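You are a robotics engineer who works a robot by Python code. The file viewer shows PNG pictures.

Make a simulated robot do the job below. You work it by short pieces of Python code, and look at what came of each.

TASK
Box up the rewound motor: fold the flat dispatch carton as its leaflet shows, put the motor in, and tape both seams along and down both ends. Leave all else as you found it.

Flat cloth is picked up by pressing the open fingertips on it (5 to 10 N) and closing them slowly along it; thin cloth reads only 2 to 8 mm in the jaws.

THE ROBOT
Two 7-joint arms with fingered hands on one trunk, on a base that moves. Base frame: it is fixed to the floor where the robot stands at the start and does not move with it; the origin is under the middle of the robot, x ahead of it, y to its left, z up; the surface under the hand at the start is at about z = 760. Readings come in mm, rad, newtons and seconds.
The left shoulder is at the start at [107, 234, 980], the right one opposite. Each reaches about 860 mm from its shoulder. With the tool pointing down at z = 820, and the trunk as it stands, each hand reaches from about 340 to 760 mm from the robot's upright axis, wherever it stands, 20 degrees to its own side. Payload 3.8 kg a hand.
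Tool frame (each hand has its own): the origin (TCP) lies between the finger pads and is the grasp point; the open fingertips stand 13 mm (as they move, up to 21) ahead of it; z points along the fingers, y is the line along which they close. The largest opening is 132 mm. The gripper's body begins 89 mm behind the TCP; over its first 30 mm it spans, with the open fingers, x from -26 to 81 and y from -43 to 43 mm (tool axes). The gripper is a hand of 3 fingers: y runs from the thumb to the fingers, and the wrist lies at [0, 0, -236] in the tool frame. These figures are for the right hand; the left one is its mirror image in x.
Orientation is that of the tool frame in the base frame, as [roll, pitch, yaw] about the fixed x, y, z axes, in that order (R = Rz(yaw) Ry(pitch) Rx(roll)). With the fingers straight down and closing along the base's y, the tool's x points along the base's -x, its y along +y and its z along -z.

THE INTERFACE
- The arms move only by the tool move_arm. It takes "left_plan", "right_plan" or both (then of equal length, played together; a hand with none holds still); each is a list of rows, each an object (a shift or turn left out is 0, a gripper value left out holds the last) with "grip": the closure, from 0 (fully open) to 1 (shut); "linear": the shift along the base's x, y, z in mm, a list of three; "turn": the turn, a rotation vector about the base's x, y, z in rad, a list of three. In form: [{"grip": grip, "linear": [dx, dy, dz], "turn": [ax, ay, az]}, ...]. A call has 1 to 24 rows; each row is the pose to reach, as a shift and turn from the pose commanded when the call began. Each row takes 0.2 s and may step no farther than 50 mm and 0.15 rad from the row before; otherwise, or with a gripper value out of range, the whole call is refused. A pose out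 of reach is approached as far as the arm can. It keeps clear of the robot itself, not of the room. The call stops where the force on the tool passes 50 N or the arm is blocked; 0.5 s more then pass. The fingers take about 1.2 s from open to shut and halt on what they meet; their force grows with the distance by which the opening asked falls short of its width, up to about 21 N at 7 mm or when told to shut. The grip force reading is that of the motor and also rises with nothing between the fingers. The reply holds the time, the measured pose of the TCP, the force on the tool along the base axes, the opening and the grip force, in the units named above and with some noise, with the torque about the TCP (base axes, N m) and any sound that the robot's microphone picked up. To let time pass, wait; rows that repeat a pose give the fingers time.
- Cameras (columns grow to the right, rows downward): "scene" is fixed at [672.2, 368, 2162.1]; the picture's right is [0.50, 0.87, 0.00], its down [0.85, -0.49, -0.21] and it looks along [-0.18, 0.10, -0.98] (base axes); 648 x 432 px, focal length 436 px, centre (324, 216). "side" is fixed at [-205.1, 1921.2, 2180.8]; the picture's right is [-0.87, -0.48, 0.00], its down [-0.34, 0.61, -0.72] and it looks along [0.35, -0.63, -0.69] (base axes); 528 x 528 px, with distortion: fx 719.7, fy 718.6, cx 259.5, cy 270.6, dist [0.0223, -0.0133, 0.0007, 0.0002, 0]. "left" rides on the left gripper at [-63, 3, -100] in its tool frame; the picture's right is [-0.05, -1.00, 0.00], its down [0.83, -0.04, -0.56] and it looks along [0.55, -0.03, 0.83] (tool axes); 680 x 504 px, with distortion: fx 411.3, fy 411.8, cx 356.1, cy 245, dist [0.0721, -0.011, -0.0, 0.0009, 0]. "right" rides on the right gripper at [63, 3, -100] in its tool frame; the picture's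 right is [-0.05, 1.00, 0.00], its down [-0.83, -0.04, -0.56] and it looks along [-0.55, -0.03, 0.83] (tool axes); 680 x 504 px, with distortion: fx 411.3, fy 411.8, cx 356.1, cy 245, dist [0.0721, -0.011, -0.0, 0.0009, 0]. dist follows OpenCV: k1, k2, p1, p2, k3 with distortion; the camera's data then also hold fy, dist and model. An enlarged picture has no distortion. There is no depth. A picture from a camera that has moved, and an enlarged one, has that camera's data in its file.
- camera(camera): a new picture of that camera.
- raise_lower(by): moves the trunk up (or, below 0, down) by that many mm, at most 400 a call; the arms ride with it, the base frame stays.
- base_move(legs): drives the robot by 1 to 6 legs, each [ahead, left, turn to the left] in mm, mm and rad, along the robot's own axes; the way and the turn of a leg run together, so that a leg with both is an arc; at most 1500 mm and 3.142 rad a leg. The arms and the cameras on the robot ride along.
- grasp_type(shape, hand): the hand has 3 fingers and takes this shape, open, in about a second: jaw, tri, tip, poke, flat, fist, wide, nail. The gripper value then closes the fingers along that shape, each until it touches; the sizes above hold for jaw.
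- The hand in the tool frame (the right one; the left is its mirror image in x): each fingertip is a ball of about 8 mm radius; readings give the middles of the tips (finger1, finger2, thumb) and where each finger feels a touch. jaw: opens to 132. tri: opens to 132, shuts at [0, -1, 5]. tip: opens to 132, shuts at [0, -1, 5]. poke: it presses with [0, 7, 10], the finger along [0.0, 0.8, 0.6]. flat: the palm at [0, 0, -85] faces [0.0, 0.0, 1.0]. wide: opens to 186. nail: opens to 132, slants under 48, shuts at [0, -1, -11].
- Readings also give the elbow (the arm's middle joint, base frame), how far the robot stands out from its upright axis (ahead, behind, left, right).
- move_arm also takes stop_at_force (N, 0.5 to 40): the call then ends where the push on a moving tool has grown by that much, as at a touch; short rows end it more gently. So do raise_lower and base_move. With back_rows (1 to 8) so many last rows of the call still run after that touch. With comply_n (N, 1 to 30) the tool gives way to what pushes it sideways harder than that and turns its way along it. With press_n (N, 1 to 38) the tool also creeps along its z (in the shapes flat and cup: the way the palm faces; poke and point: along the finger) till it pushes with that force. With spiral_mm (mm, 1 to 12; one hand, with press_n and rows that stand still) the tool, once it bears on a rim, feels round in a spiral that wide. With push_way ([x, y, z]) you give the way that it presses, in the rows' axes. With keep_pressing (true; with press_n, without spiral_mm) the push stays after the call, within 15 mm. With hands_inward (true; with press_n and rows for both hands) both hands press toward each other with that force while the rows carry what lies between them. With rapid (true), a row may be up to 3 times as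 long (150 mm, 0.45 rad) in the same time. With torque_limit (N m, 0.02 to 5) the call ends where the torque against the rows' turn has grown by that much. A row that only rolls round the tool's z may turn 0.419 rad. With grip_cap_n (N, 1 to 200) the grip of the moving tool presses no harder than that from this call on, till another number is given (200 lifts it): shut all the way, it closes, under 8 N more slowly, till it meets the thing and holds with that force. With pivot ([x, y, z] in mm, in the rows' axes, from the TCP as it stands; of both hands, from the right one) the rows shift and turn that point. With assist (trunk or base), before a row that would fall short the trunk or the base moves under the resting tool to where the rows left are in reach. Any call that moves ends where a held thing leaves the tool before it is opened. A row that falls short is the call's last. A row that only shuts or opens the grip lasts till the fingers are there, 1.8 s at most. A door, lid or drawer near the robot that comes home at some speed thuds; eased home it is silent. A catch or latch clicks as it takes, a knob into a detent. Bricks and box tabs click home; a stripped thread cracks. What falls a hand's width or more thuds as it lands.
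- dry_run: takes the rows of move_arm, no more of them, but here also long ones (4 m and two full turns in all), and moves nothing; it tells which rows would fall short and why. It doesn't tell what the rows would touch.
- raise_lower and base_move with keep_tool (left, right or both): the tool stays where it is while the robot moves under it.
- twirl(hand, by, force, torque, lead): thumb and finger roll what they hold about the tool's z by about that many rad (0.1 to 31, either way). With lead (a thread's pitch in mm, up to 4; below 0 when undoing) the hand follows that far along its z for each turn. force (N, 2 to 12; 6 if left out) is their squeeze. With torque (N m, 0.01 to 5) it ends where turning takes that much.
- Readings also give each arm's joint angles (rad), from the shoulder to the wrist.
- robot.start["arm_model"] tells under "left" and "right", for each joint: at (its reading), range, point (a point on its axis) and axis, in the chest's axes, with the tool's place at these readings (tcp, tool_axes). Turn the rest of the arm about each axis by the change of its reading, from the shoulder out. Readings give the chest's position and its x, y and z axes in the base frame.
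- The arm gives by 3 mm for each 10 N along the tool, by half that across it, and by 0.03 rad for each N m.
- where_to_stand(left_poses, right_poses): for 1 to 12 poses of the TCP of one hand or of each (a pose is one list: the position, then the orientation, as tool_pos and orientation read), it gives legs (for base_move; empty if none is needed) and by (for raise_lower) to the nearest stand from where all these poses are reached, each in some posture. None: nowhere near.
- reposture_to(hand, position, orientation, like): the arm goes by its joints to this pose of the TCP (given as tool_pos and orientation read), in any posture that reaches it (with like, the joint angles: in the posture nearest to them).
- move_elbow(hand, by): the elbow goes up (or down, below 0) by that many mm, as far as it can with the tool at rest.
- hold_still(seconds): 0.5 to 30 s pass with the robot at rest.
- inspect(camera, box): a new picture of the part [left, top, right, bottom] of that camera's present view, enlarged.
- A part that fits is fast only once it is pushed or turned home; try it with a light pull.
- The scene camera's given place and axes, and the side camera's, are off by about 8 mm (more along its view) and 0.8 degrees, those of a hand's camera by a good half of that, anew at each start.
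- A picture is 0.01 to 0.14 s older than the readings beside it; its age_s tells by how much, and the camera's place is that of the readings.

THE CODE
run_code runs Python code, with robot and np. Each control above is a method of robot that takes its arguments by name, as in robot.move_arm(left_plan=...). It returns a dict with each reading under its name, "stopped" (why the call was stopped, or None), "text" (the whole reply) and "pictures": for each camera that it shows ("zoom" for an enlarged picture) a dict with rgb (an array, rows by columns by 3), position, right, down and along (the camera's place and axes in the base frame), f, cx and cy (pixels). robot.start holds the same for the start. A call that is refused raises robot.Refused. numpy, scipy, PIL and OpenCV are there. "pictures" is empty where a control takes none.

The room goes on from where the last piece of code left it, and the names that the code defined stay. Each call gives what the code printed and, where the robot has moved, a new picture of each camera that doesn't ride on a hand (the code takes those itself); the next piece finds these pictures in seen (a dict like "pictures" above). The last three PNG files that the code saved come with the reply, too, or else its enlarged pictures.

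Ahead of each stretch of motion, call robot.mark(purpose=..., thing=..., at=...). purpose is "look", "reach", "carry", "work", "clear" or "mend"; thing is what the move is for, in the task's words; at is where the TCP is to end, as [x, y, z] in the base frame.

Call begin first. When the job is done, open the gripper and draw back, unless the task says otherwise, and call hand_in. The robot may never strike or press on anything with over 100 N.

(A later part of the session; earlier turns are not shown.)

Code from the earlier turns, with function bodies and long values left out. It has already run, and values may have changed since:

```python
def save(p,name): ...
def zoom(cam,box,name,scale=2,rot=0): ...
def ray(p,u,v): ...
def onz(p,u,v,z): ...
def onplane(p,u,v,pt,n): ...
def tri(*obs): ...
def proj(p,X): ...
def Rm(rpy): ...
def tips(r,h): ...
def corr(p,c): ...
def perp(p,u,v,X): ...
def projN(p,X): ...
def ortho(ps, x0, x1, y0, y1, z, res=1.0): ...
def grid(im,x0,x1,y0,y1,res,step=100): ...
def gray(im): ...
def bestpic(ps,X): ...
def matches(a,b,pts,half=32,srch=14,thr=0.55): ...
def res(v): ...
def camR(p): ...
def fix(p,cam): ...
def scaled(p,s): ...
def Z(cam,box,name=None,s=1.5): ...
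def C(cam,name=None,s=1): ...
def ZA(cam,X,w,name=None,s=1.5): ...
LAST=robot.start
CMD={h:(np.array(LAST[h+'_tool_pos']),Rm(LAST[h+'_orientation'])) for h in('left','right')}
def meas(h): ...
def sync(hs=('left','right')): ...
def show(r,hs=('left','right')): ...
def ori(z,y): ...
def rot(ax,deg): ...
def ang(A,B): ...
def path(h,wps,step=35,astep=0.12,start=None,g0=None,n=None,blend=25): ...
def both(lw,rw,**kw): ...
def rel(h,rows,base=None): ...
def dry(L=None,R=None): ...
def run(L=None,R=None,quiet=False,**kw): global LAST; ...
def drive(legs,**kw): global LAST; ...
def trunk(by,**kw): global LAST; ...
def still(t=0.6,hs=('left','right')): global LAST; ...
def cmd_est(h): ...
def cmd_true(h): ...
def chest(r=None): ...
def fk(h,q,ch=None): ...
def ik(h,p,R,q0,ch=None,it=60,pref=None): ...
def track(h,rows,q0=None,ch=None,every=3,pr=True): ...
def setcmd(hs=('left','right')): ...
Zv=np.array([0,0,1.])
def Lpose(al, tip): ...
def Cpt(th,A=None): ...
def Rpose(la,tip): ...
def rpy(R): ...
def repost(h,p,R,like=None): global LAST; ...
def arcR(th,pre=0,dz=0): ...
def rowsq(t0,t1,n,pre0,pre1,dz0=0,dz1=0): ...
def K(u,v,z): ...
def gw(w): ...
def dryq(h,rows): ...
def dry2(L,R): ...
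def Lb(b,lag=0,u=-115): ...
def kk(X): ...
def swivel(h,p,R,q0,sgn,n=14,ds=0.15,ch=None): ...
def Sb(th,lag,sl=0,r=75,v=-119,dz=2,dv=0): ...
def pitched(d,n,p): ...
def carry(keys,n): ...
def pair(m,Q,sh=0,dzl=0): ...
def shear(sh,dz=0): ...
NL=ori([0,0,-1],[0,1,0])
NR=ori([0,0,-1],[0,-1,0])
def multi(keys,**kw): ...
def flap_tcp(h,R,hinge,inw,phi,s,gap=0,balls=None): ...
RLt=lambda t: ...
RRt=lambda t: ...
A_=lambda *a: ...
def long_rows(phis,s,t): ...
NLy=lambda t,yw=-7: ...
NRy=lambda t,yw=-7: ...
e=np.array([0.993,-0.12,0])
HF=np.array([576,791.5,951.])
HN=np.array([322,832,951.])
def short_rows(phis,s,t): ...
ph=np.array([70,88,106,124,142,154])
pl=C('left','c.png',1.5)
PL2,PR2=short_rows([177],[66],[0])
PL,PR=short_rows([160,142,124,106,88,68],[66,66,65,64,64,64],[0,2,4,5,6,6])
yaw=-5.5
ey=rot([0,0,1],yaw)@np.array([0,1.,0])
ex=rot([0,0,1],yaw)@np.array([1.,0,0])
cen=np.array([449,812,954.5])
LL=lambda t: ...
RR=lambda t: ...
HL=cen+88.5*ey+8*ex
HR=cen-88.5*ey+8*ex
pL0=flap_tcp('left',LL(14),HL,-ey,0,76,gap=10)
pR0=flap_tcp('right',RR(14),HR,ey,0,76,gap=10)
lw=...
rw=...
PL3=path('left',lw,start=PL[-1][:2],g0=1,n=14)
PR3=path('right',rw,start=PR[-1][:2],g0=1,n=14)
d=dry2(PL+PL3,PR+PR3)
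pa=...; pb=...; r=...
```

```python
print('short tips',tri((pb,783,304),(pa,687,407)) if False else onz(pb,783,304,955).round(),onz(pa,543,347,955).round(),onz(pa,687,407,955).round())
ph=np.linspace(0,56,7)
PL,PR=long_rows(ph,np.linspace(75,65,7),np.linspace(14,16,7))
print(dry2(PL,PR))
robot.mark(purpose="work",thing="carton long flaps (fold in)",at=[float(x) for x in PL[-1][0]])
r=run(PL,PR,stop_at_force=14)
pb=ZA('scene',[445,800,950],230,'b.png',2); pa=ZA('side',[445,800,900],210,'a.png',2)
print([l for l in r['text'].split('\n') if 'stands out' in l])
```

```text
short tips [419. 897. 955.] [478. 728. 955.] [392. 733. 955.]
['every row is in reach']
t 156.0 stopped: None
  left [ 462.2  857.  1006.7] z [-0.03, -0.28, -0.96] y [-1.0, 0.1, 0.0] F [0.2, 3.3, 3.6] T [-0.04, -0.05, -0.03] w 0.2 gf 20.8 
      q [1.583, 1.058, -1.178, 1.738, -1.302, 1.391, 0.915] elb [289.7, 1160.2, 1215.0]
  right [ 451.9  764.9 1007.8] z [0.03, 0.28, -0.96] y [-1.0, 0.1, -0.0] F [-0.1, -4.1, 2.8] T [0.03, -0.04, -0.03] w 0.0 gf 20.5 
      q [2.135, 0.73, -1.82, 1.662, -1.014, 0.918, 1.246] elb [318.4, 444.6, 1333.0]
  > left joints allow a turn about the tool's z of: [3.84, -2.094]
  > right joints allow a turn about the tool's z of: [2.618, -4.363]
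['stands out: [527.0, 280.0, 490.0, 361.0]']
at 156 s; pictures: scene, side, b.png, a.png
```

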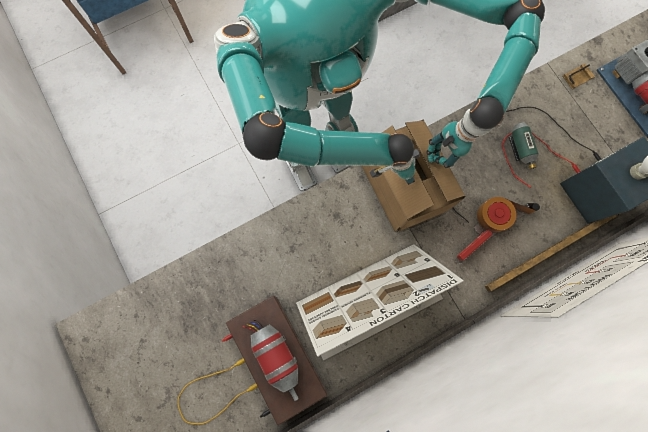

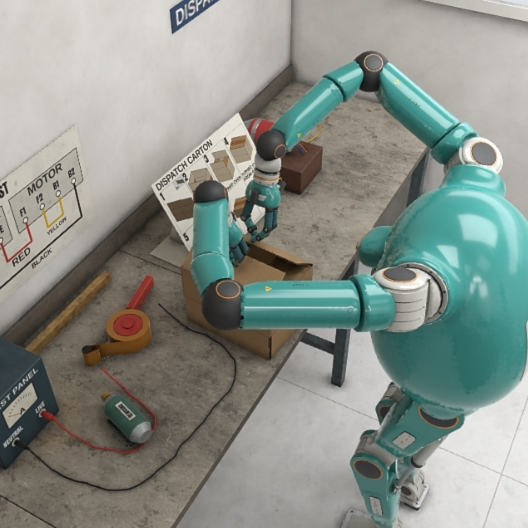

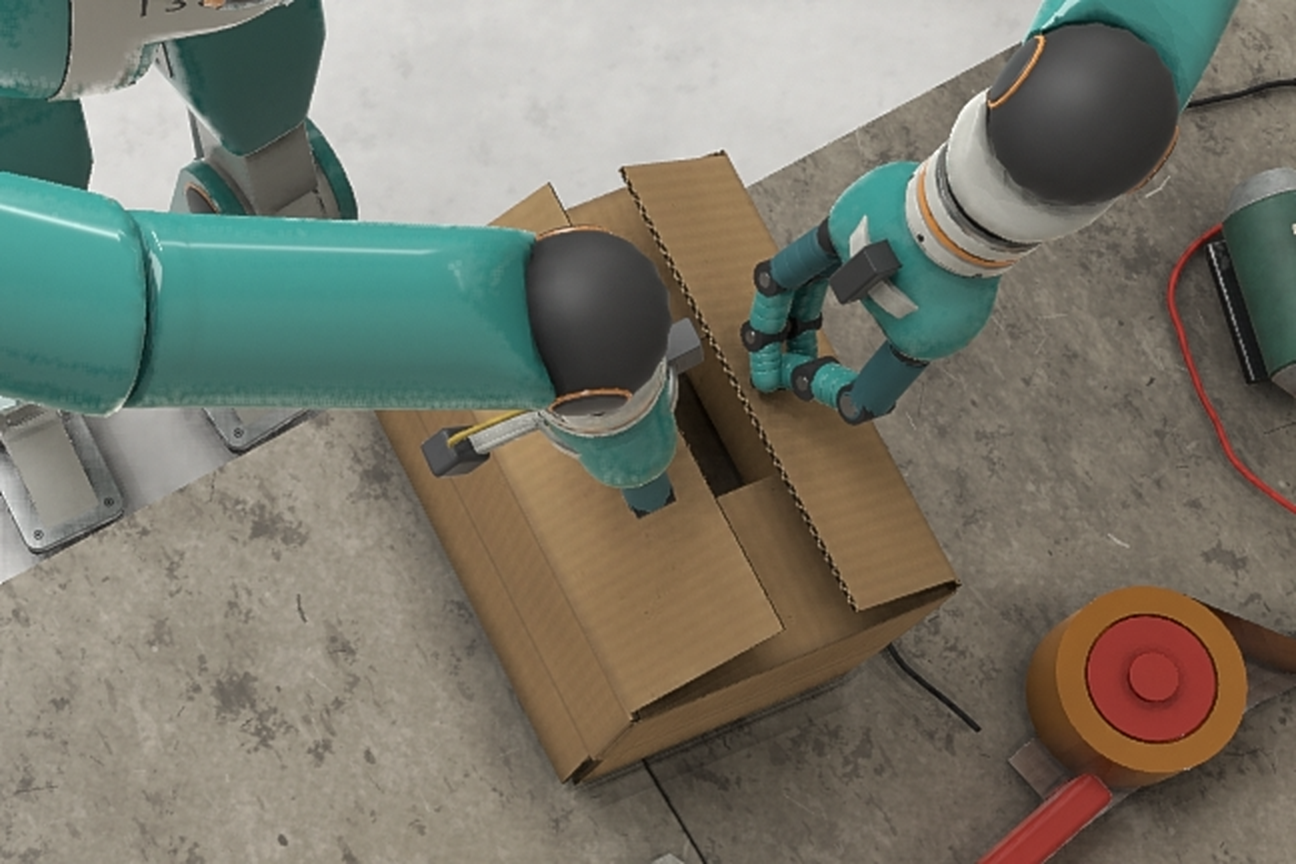

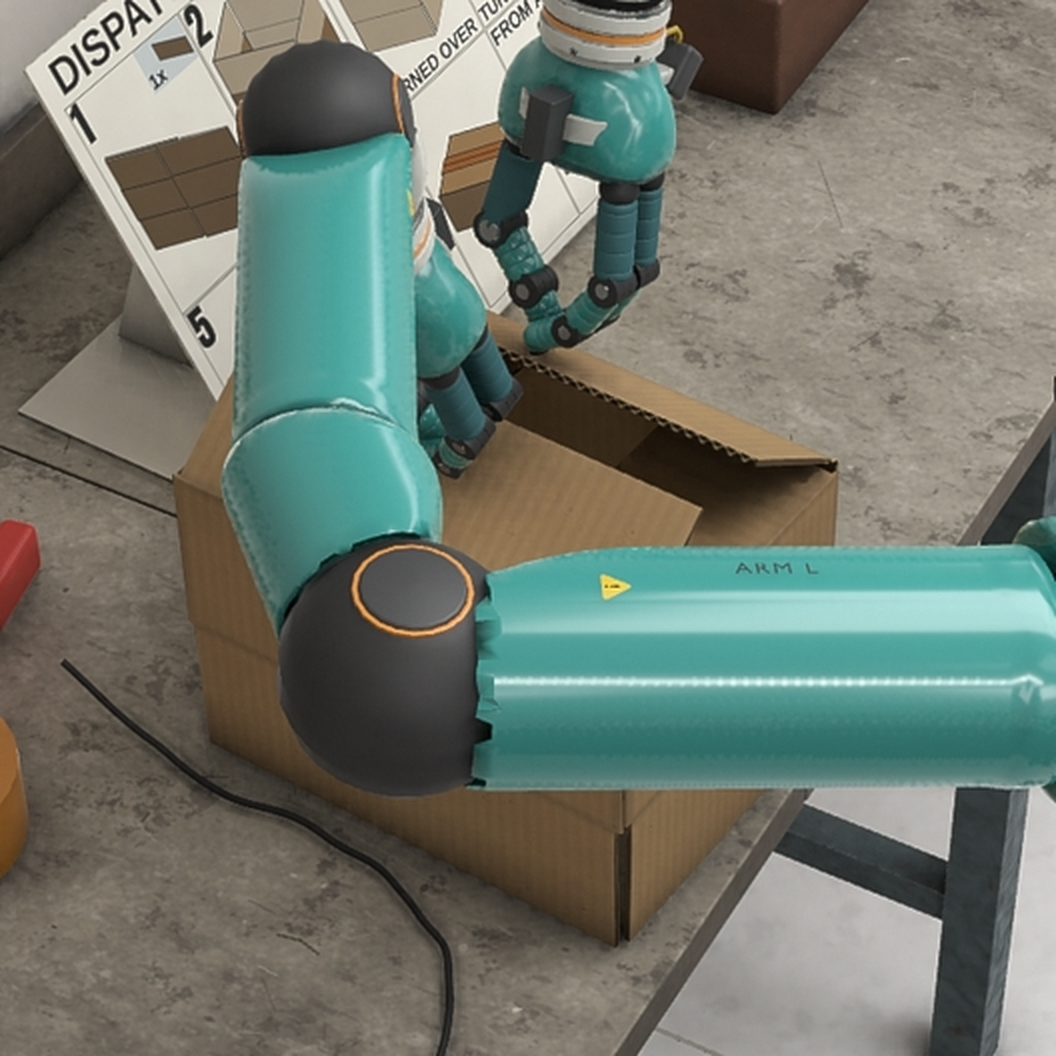

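```python
PL,PR=long_rows([66,76,85,92],[63,61,59,58],[16,16,16,16])
offL=[0,-4,-14,-30]; offR=[0,3,10,20]
PL=[(p+ex*o,R,g) for (p,R,g),o in zip(PL,offL)]; PR=[(p+ex*o,R,g) for (p,R,g),o in zip(PR,offR)]
for a,b in zip(PL,PR): print(a[0].round(),b[0].round())
print(dry2(PL,PR))
r=run(PL,PR)
pb=ZA('scene',[445,800,950],230,'b.png',2); pa=ZA('side',[445,800,900],210,'a.png',2); pr=C('right','d.png',1.5)
```

```text
[461. 849. 995.] [453. 774. 995.]
[456. 845. 984.] [457. 778. 984.]
[446. 844. 977.] [464. 779. 977.]
[430. 844. 971.] [474. 780. 971.]
['every row is in reach']
t 157.2 stopped: None
  left [430.6 842.8 974. ] z [-0.02, -0.28, -0.96] y [-1.0, 0.1, -0.01] F [2.8, 0.5, 6.3] T [0.1, -0.07, -0.03] w 0.2 gf 20.4 
      q [1.529, 1.065, -1.203, 1.88, -1.381, 1.307, 1.021] elb [286.4, 1170.2, 1202.8]
  right [471.9 780.1 974.1] z [0.03, 0.28, -0.96] y [-1.0, 0.1, 0.0] F [-2.1, 0.6, 6.4] T [-0.12, 0.06, -0.06] w 0.0 gf 21.0 
      q [2.072, 0.637, -1.841, 1.539, -1.014, 0.89, 1.197] elb [333.3, 467.3, 1306.7]
  > left joints allow a turn about the tool's z of: [4.014, -1.92]
  > right joints allow a turn about the tool's z of: [2.618, -4.189]
at 157 s; pictures: scene, side, b.png, a.png, d.png
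```

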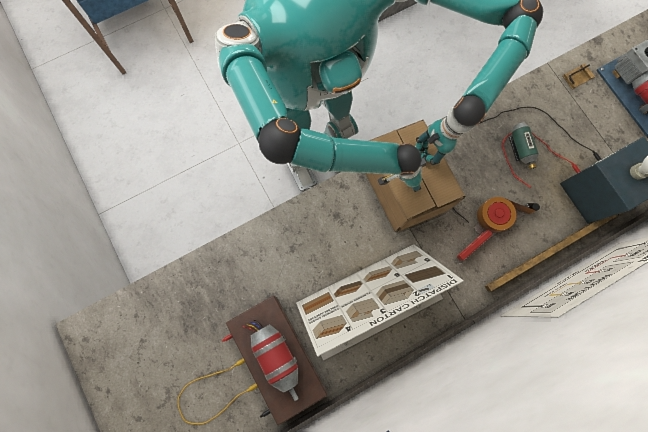

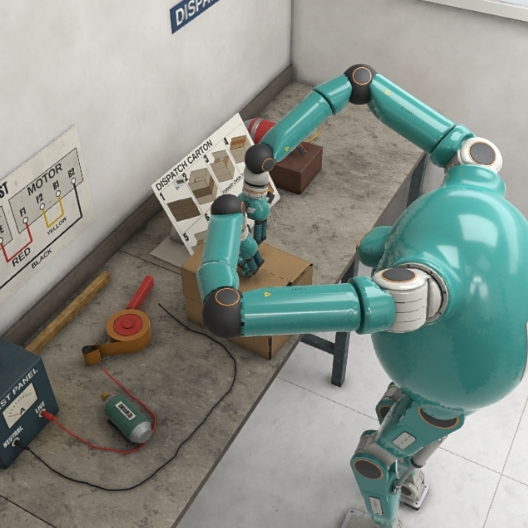

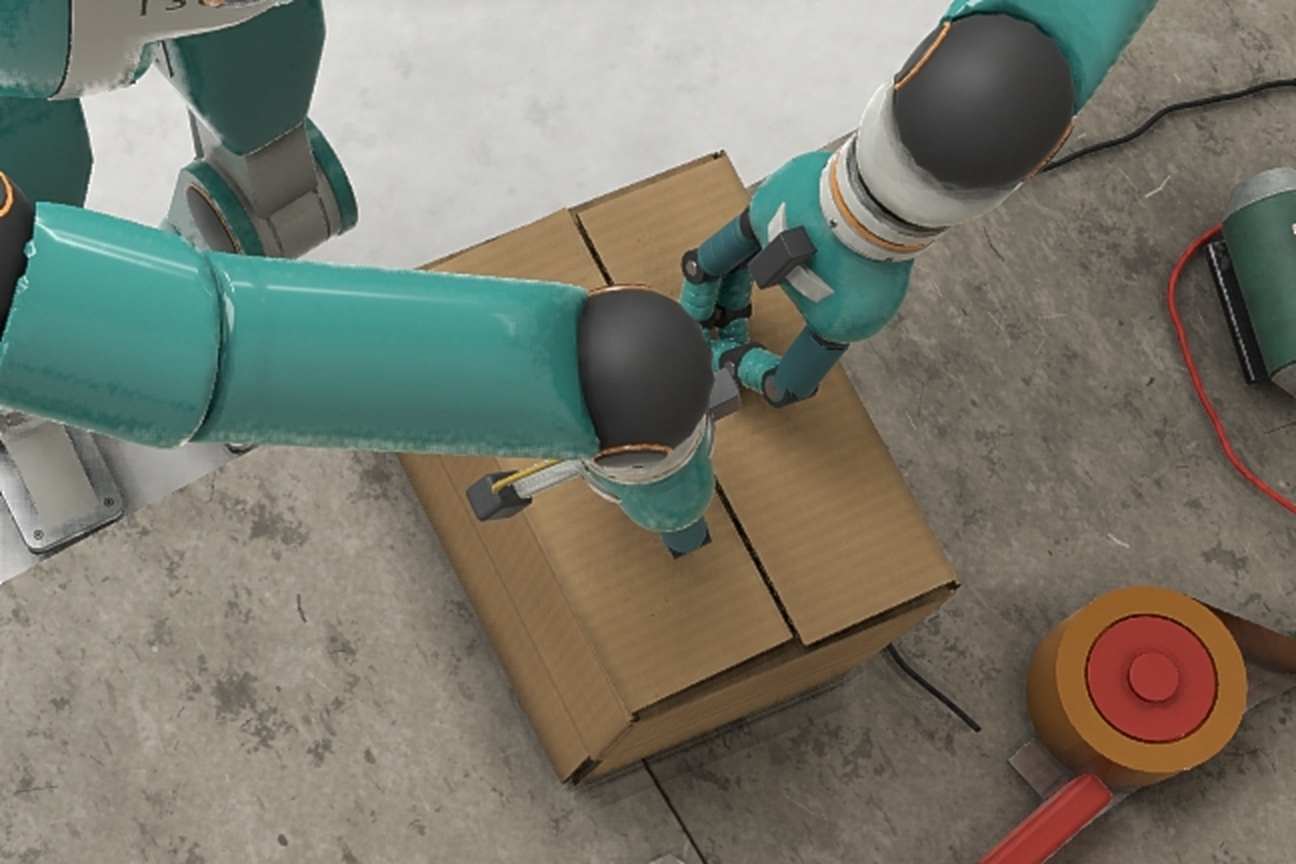

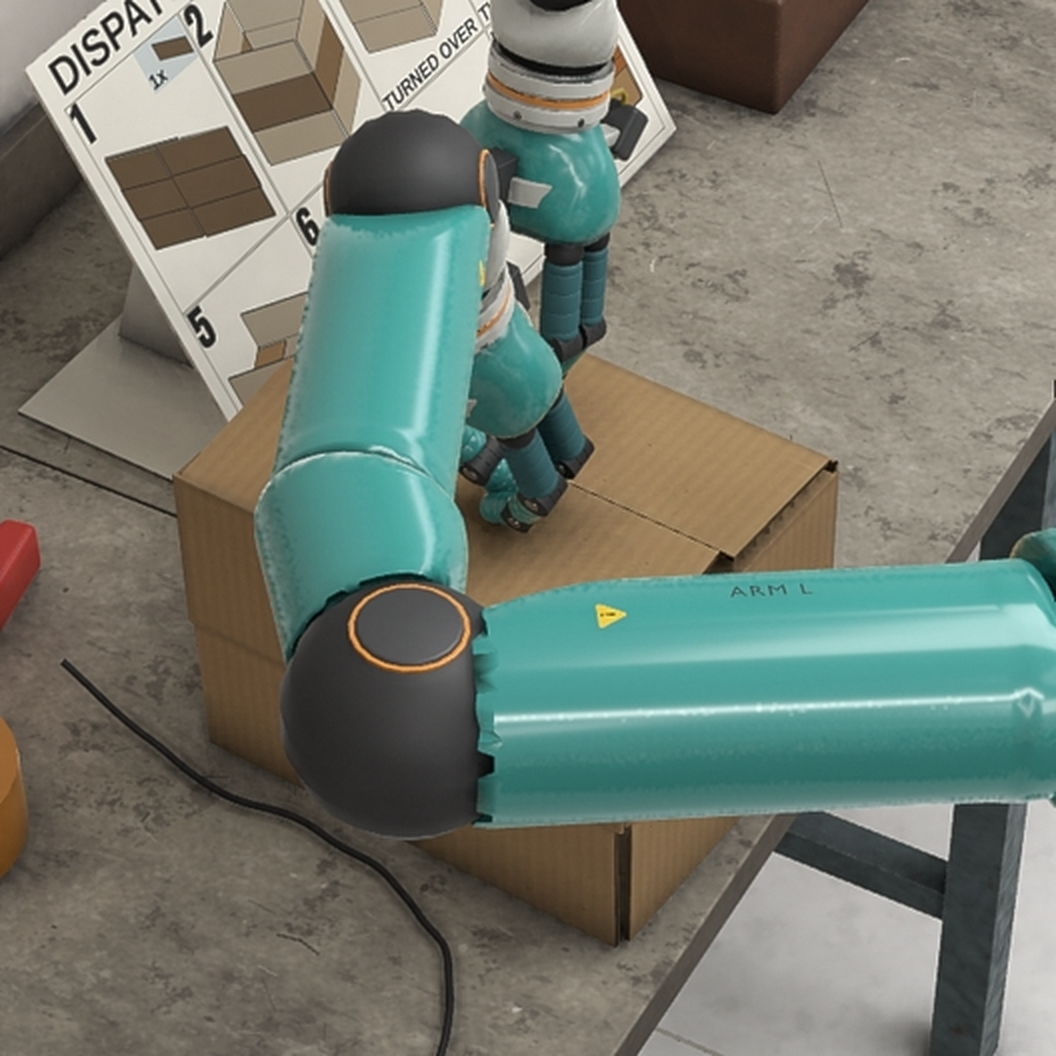

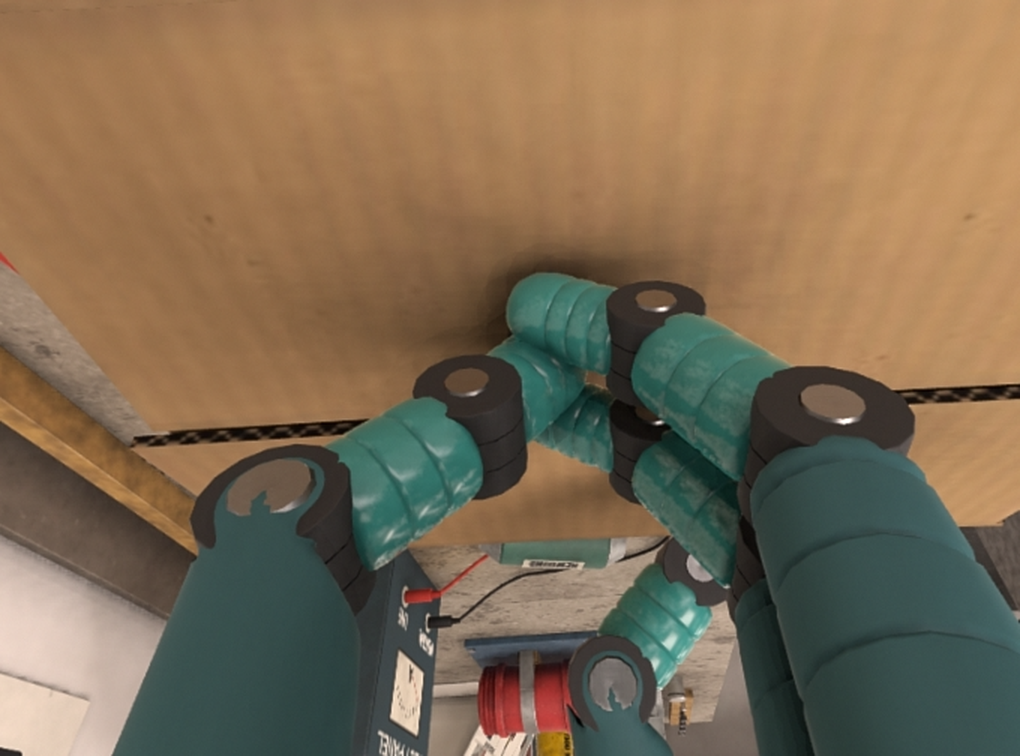

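```python
s0=onz(pb,572,211,964); s1=onz(pb,798,640,964); print(s0.round(1),s1.round(1),np.degrees(np.arctan2(*(s1-s0)[1::-1])))
cen=(s0+s1)/2; cen[2]=0; print(cen)
B_=lambda X,Y,z: cen+ex*X+ey*Y+Zv*z
print('L',[(CMD[h][0]-cen)@np.array([ex,ey,Zv]).T for h in('left','right')])
PL=[(B_(X,Y,z),LL(t),1.) for X,Y,z,t in[(-40,31,968,17),(-60,32,966,18),(-78,33,965,19),(-84,33,965,20),(-84,33,965,20),(-84,33,965,20),(-84,33,965,20)]]
PR=[(B_(X,Y,z),RR(t),1.) for X,Y,z,t in[(32,-30,969,16),(35,-28,968,16),(37,-22,968,15),(38,-14,967,12),(38,-6,966,7),(38,-1,964.5,2),(38,0,963.5,0)]]
d=dry2(PL,PR); print(d)
if d==['every row is in reach']:
    robot.mark(purpose="work",thing="carton long flaps (hold them shut)",at=[float(x) for x in PR[-1][0]])
    r=run(PL,PR)
    pb=ZA('scene',[445,800,950],230,'b.png',2); pa=ZA('side',[445,800,900],210,'a.png',2); pr=C('right','d.png',1.5)
```

```text
[324.3 823.4 964. ] [576.8 803.6 964. ] -4.502725708552821
[450.6 813.5   0. ]
L [array([-23.4,  28.3, 970.9]), array([ 26.6, -31.5, 970.9])]
['every row is in reach']
t 158.9 stopped: None
  left [371.9 854.5 968.6] z [-0.02, -0.35, -0.94] y [-0.99, 0.1, -0.01] F [2.6, -0.6, 7.3] T [0.06, -0.1, -0.02] w 0.2 gf 21.1 
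      q [1.443, 1.208, -1.164, 2.129, -1.388, 1.208, 1.1] elb [250.1, 1206.4, 1201.3]
  right [488.2 810.8 965.6] z [0.0, 0.01, -1.0] y [-1.0, 0.1, -0.0] F [0.0, -1.3, 3.2] T [-0.04, 0.01, -0.01] w 0.0 gf 20.9 
      q [2.107, 0.319, -1.869, 1.148, -0.969, 1.208, 1.166] elb [327.5, 573.3, 1290.3]
  > left joints allow a turn about the tool's z of: [4.014, -1.92]
  > right joints allow a turn about the tool's z of: [2.269, -4.189]
at 159 s; pictures: scene, side, b.png, a.png, d.png
```

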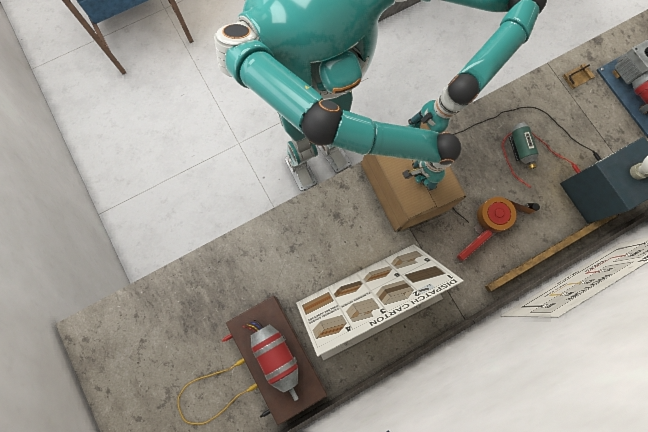

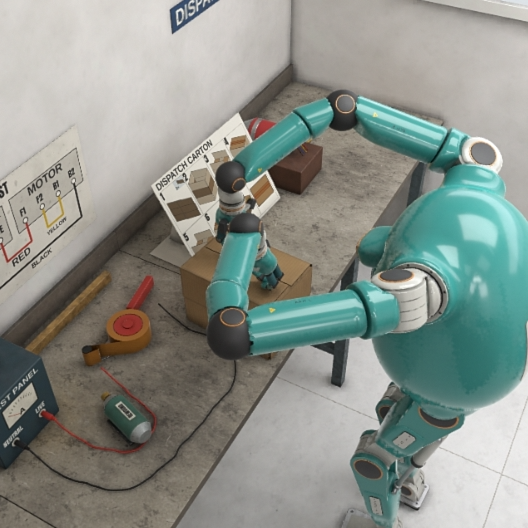

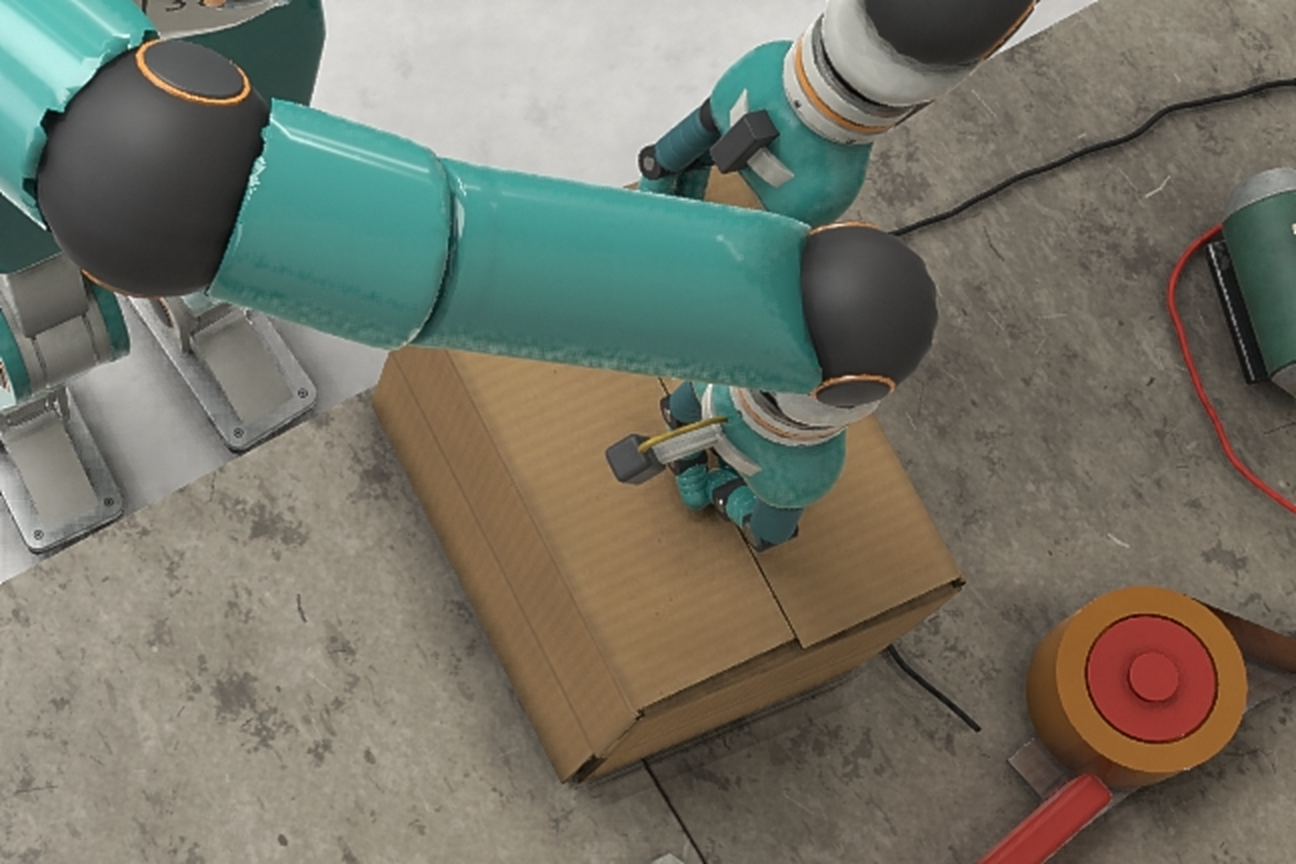

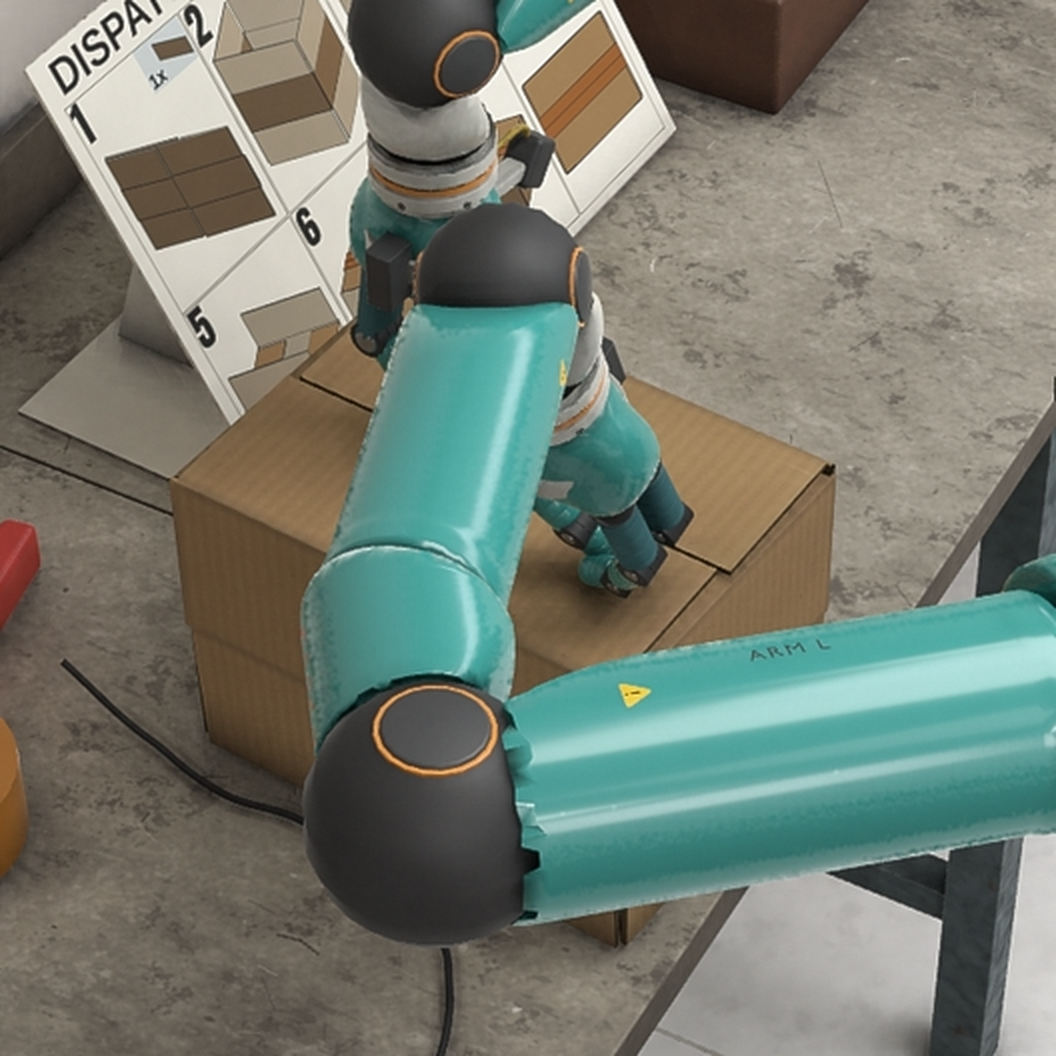

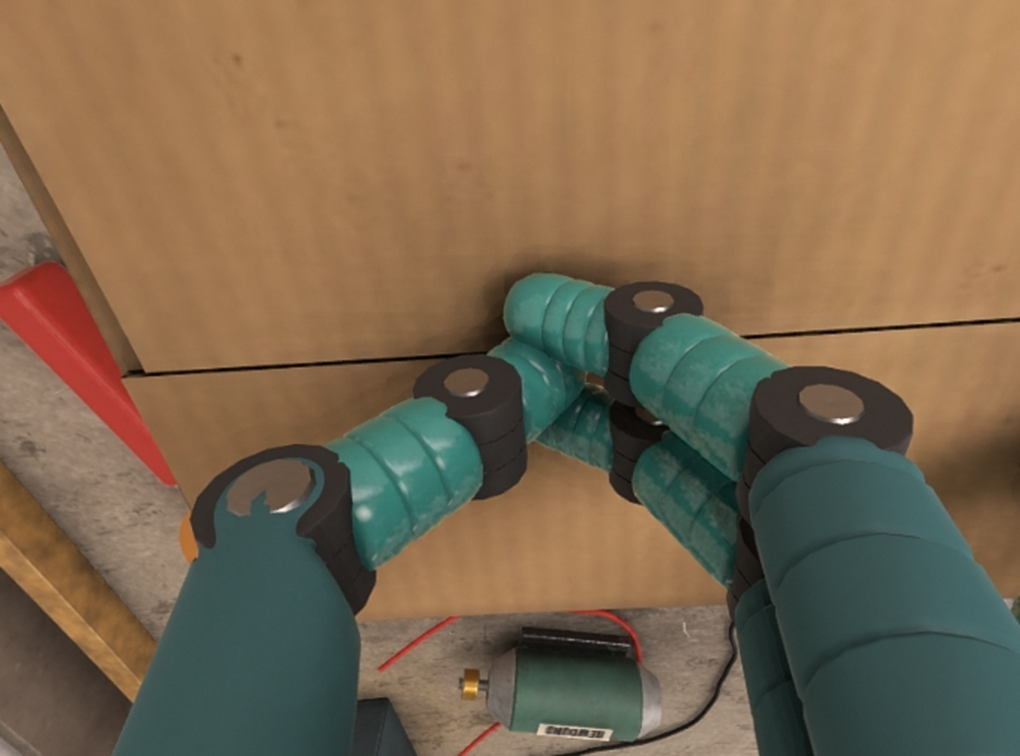

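```python
print('seam in right cam',onz(pr,140,374,953).round(1),onz(pr,1015,319,953).round(1),' tips',tips(LAST,'right').round(1))
p=CMD['right'][0]
r=run(None,[(p-Zv*3,RR(0),1.),(p-Zv*6,RR(0),1.),(p-Zv*6,RR(0),1.),(p-Zv*6,RR(0),1.)],stop_at_force=12); show(r,('left',))
pr=C('right','d.png',1.5); pa=ZA('side',[445,800,900],210,'a.png',2)
```

```text
seam in right cam [580.1 809.3 953. ] [395.8 823.7 953. ]  tips [[487.5 799.2 962.7]
 [488.4 823.6 962.2]
 [489.4 810.7 964.6]]
t 159.9 stopped: None
  right [488.  810.1 965.1] z [0.0, 0.01, -1.0] y [-1.0, 0.1, -0.0] F [-0.5, -0.2, 13.0] T [-0.15, -0.01, -0.03] w 0.0 gf 20.8 
      q [2.105, 0.319, -1.871, 1.15, -0.972, 1.201, 1.169] elb [327.5, 573.3, 1290.3]
  > left_mean force: [2.65, -0.28, 7.61]
  > right_mean force: [-0.39, -0.48, 12.6]
  > right joints allow a turn about the tool's z of: [2.269, -4.189]
t 159.9 stopped: None
  left [372.1 852.7 968.1] z [-0.03, -0.35, -0.94] y [-0.99, 0.1, -0.01] F [2.1, 0.3, 8.2] T [0.1, -0.08, -0.01] w 0.2 gf 21.0 
      q [1.442, 1.208, -1.164, 2.128, -1.388, 1.208, 1.1] elb [250.1, 1206.4, 1201.3]
  > left_mean force: [2.65, -0.28, 7.61]
  > right_mean force: [-0.39, -0.48, 12.6]
  > right joints allow a turn about the tool's z of: [2.269, -4.189]
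at 160 s; pictures: scene, side, d.png, a.png
```

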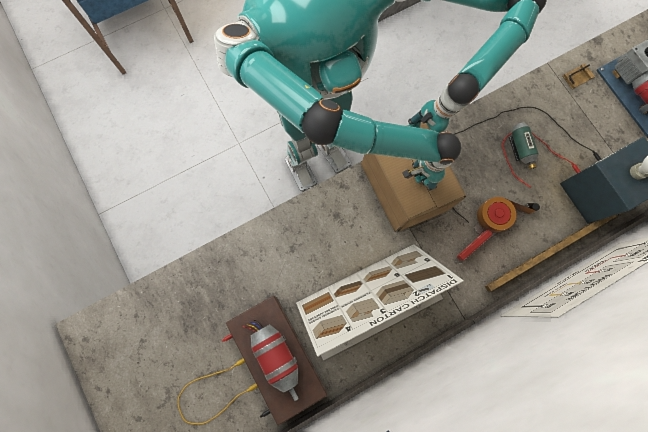

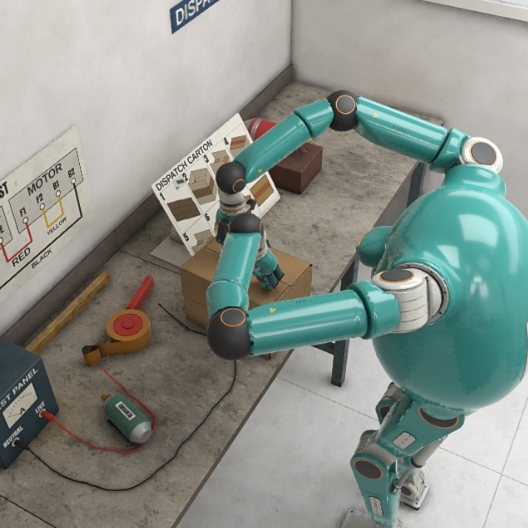

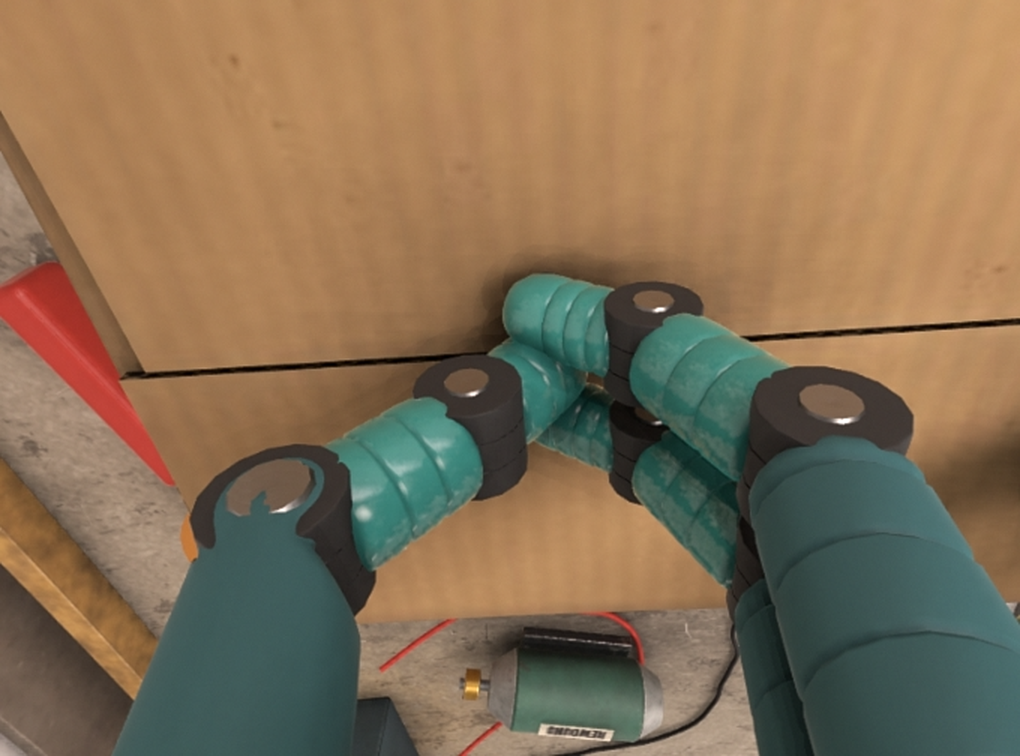

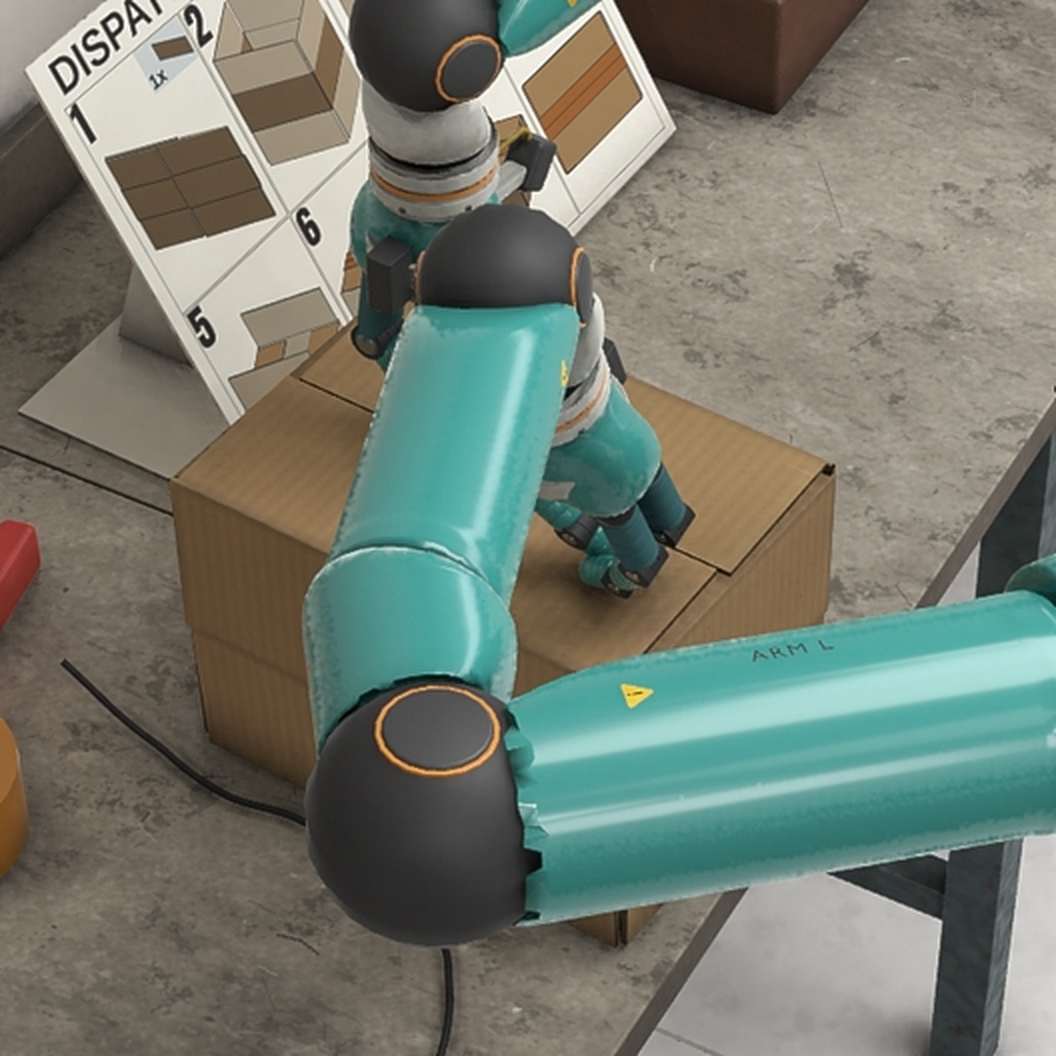

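```python
am=robot.start['arm_model']['left']
print(am if not isinstance(am,dict) else {k:(v if k!='joints' else [j['range'] for j in v]) for k,v in am.items()})
pg=ZA('scene',[700,1000,800],130,'b.png',2); pgs=ZA('side',[700,1000,790],150,'a.png',2)
```

```text
{'at': [2.00538, 0.99466, -0.91595, 1.94011, -1.41564, 1.88775, -0.14294], 'range': [[-1.15192, 2.96706], [-0.40143, 2.56563], [-2.56563, 2.56563], [0.03491, 2.51327], [-2.86234, 2.86234], [-2.00713, 2.00713], [-3.00197, 3.00197]], 'point': [[20.0, 173.9, 0.0], [38.5, 234.3, 27.7], [105.9, 284.2, 75.9], [269.2, 376.8, 204.6], [284.8, 292.8, 256.2], [272.4, 102.5, 323.9], [303.1, 102.5, 278.3]], 'axis': [[0.0, -0.9553, -0.2955], [-0.421, -0.2681, 0.8665], [-0.6969, -0.5159, -0.4982], [0.6875, -0.2829, -0.6688], [0.0613, 0.9403, -0.3348], [0.8211, 0.1432, 0.5525], [-0.5583, 0.0003, 0.8297]], 'slides': [False, False, False, False, False, False, False], 'tcp': [404.3, 102.4, 127.8], 'tool_axes': [[-0.8297, -0.0008, -0.5583], [-0.0005, 1.0, -0.0007], [0.5583, -0.0003, -0.8297]]}
at 160 s; pictures: b.png, a.png
```

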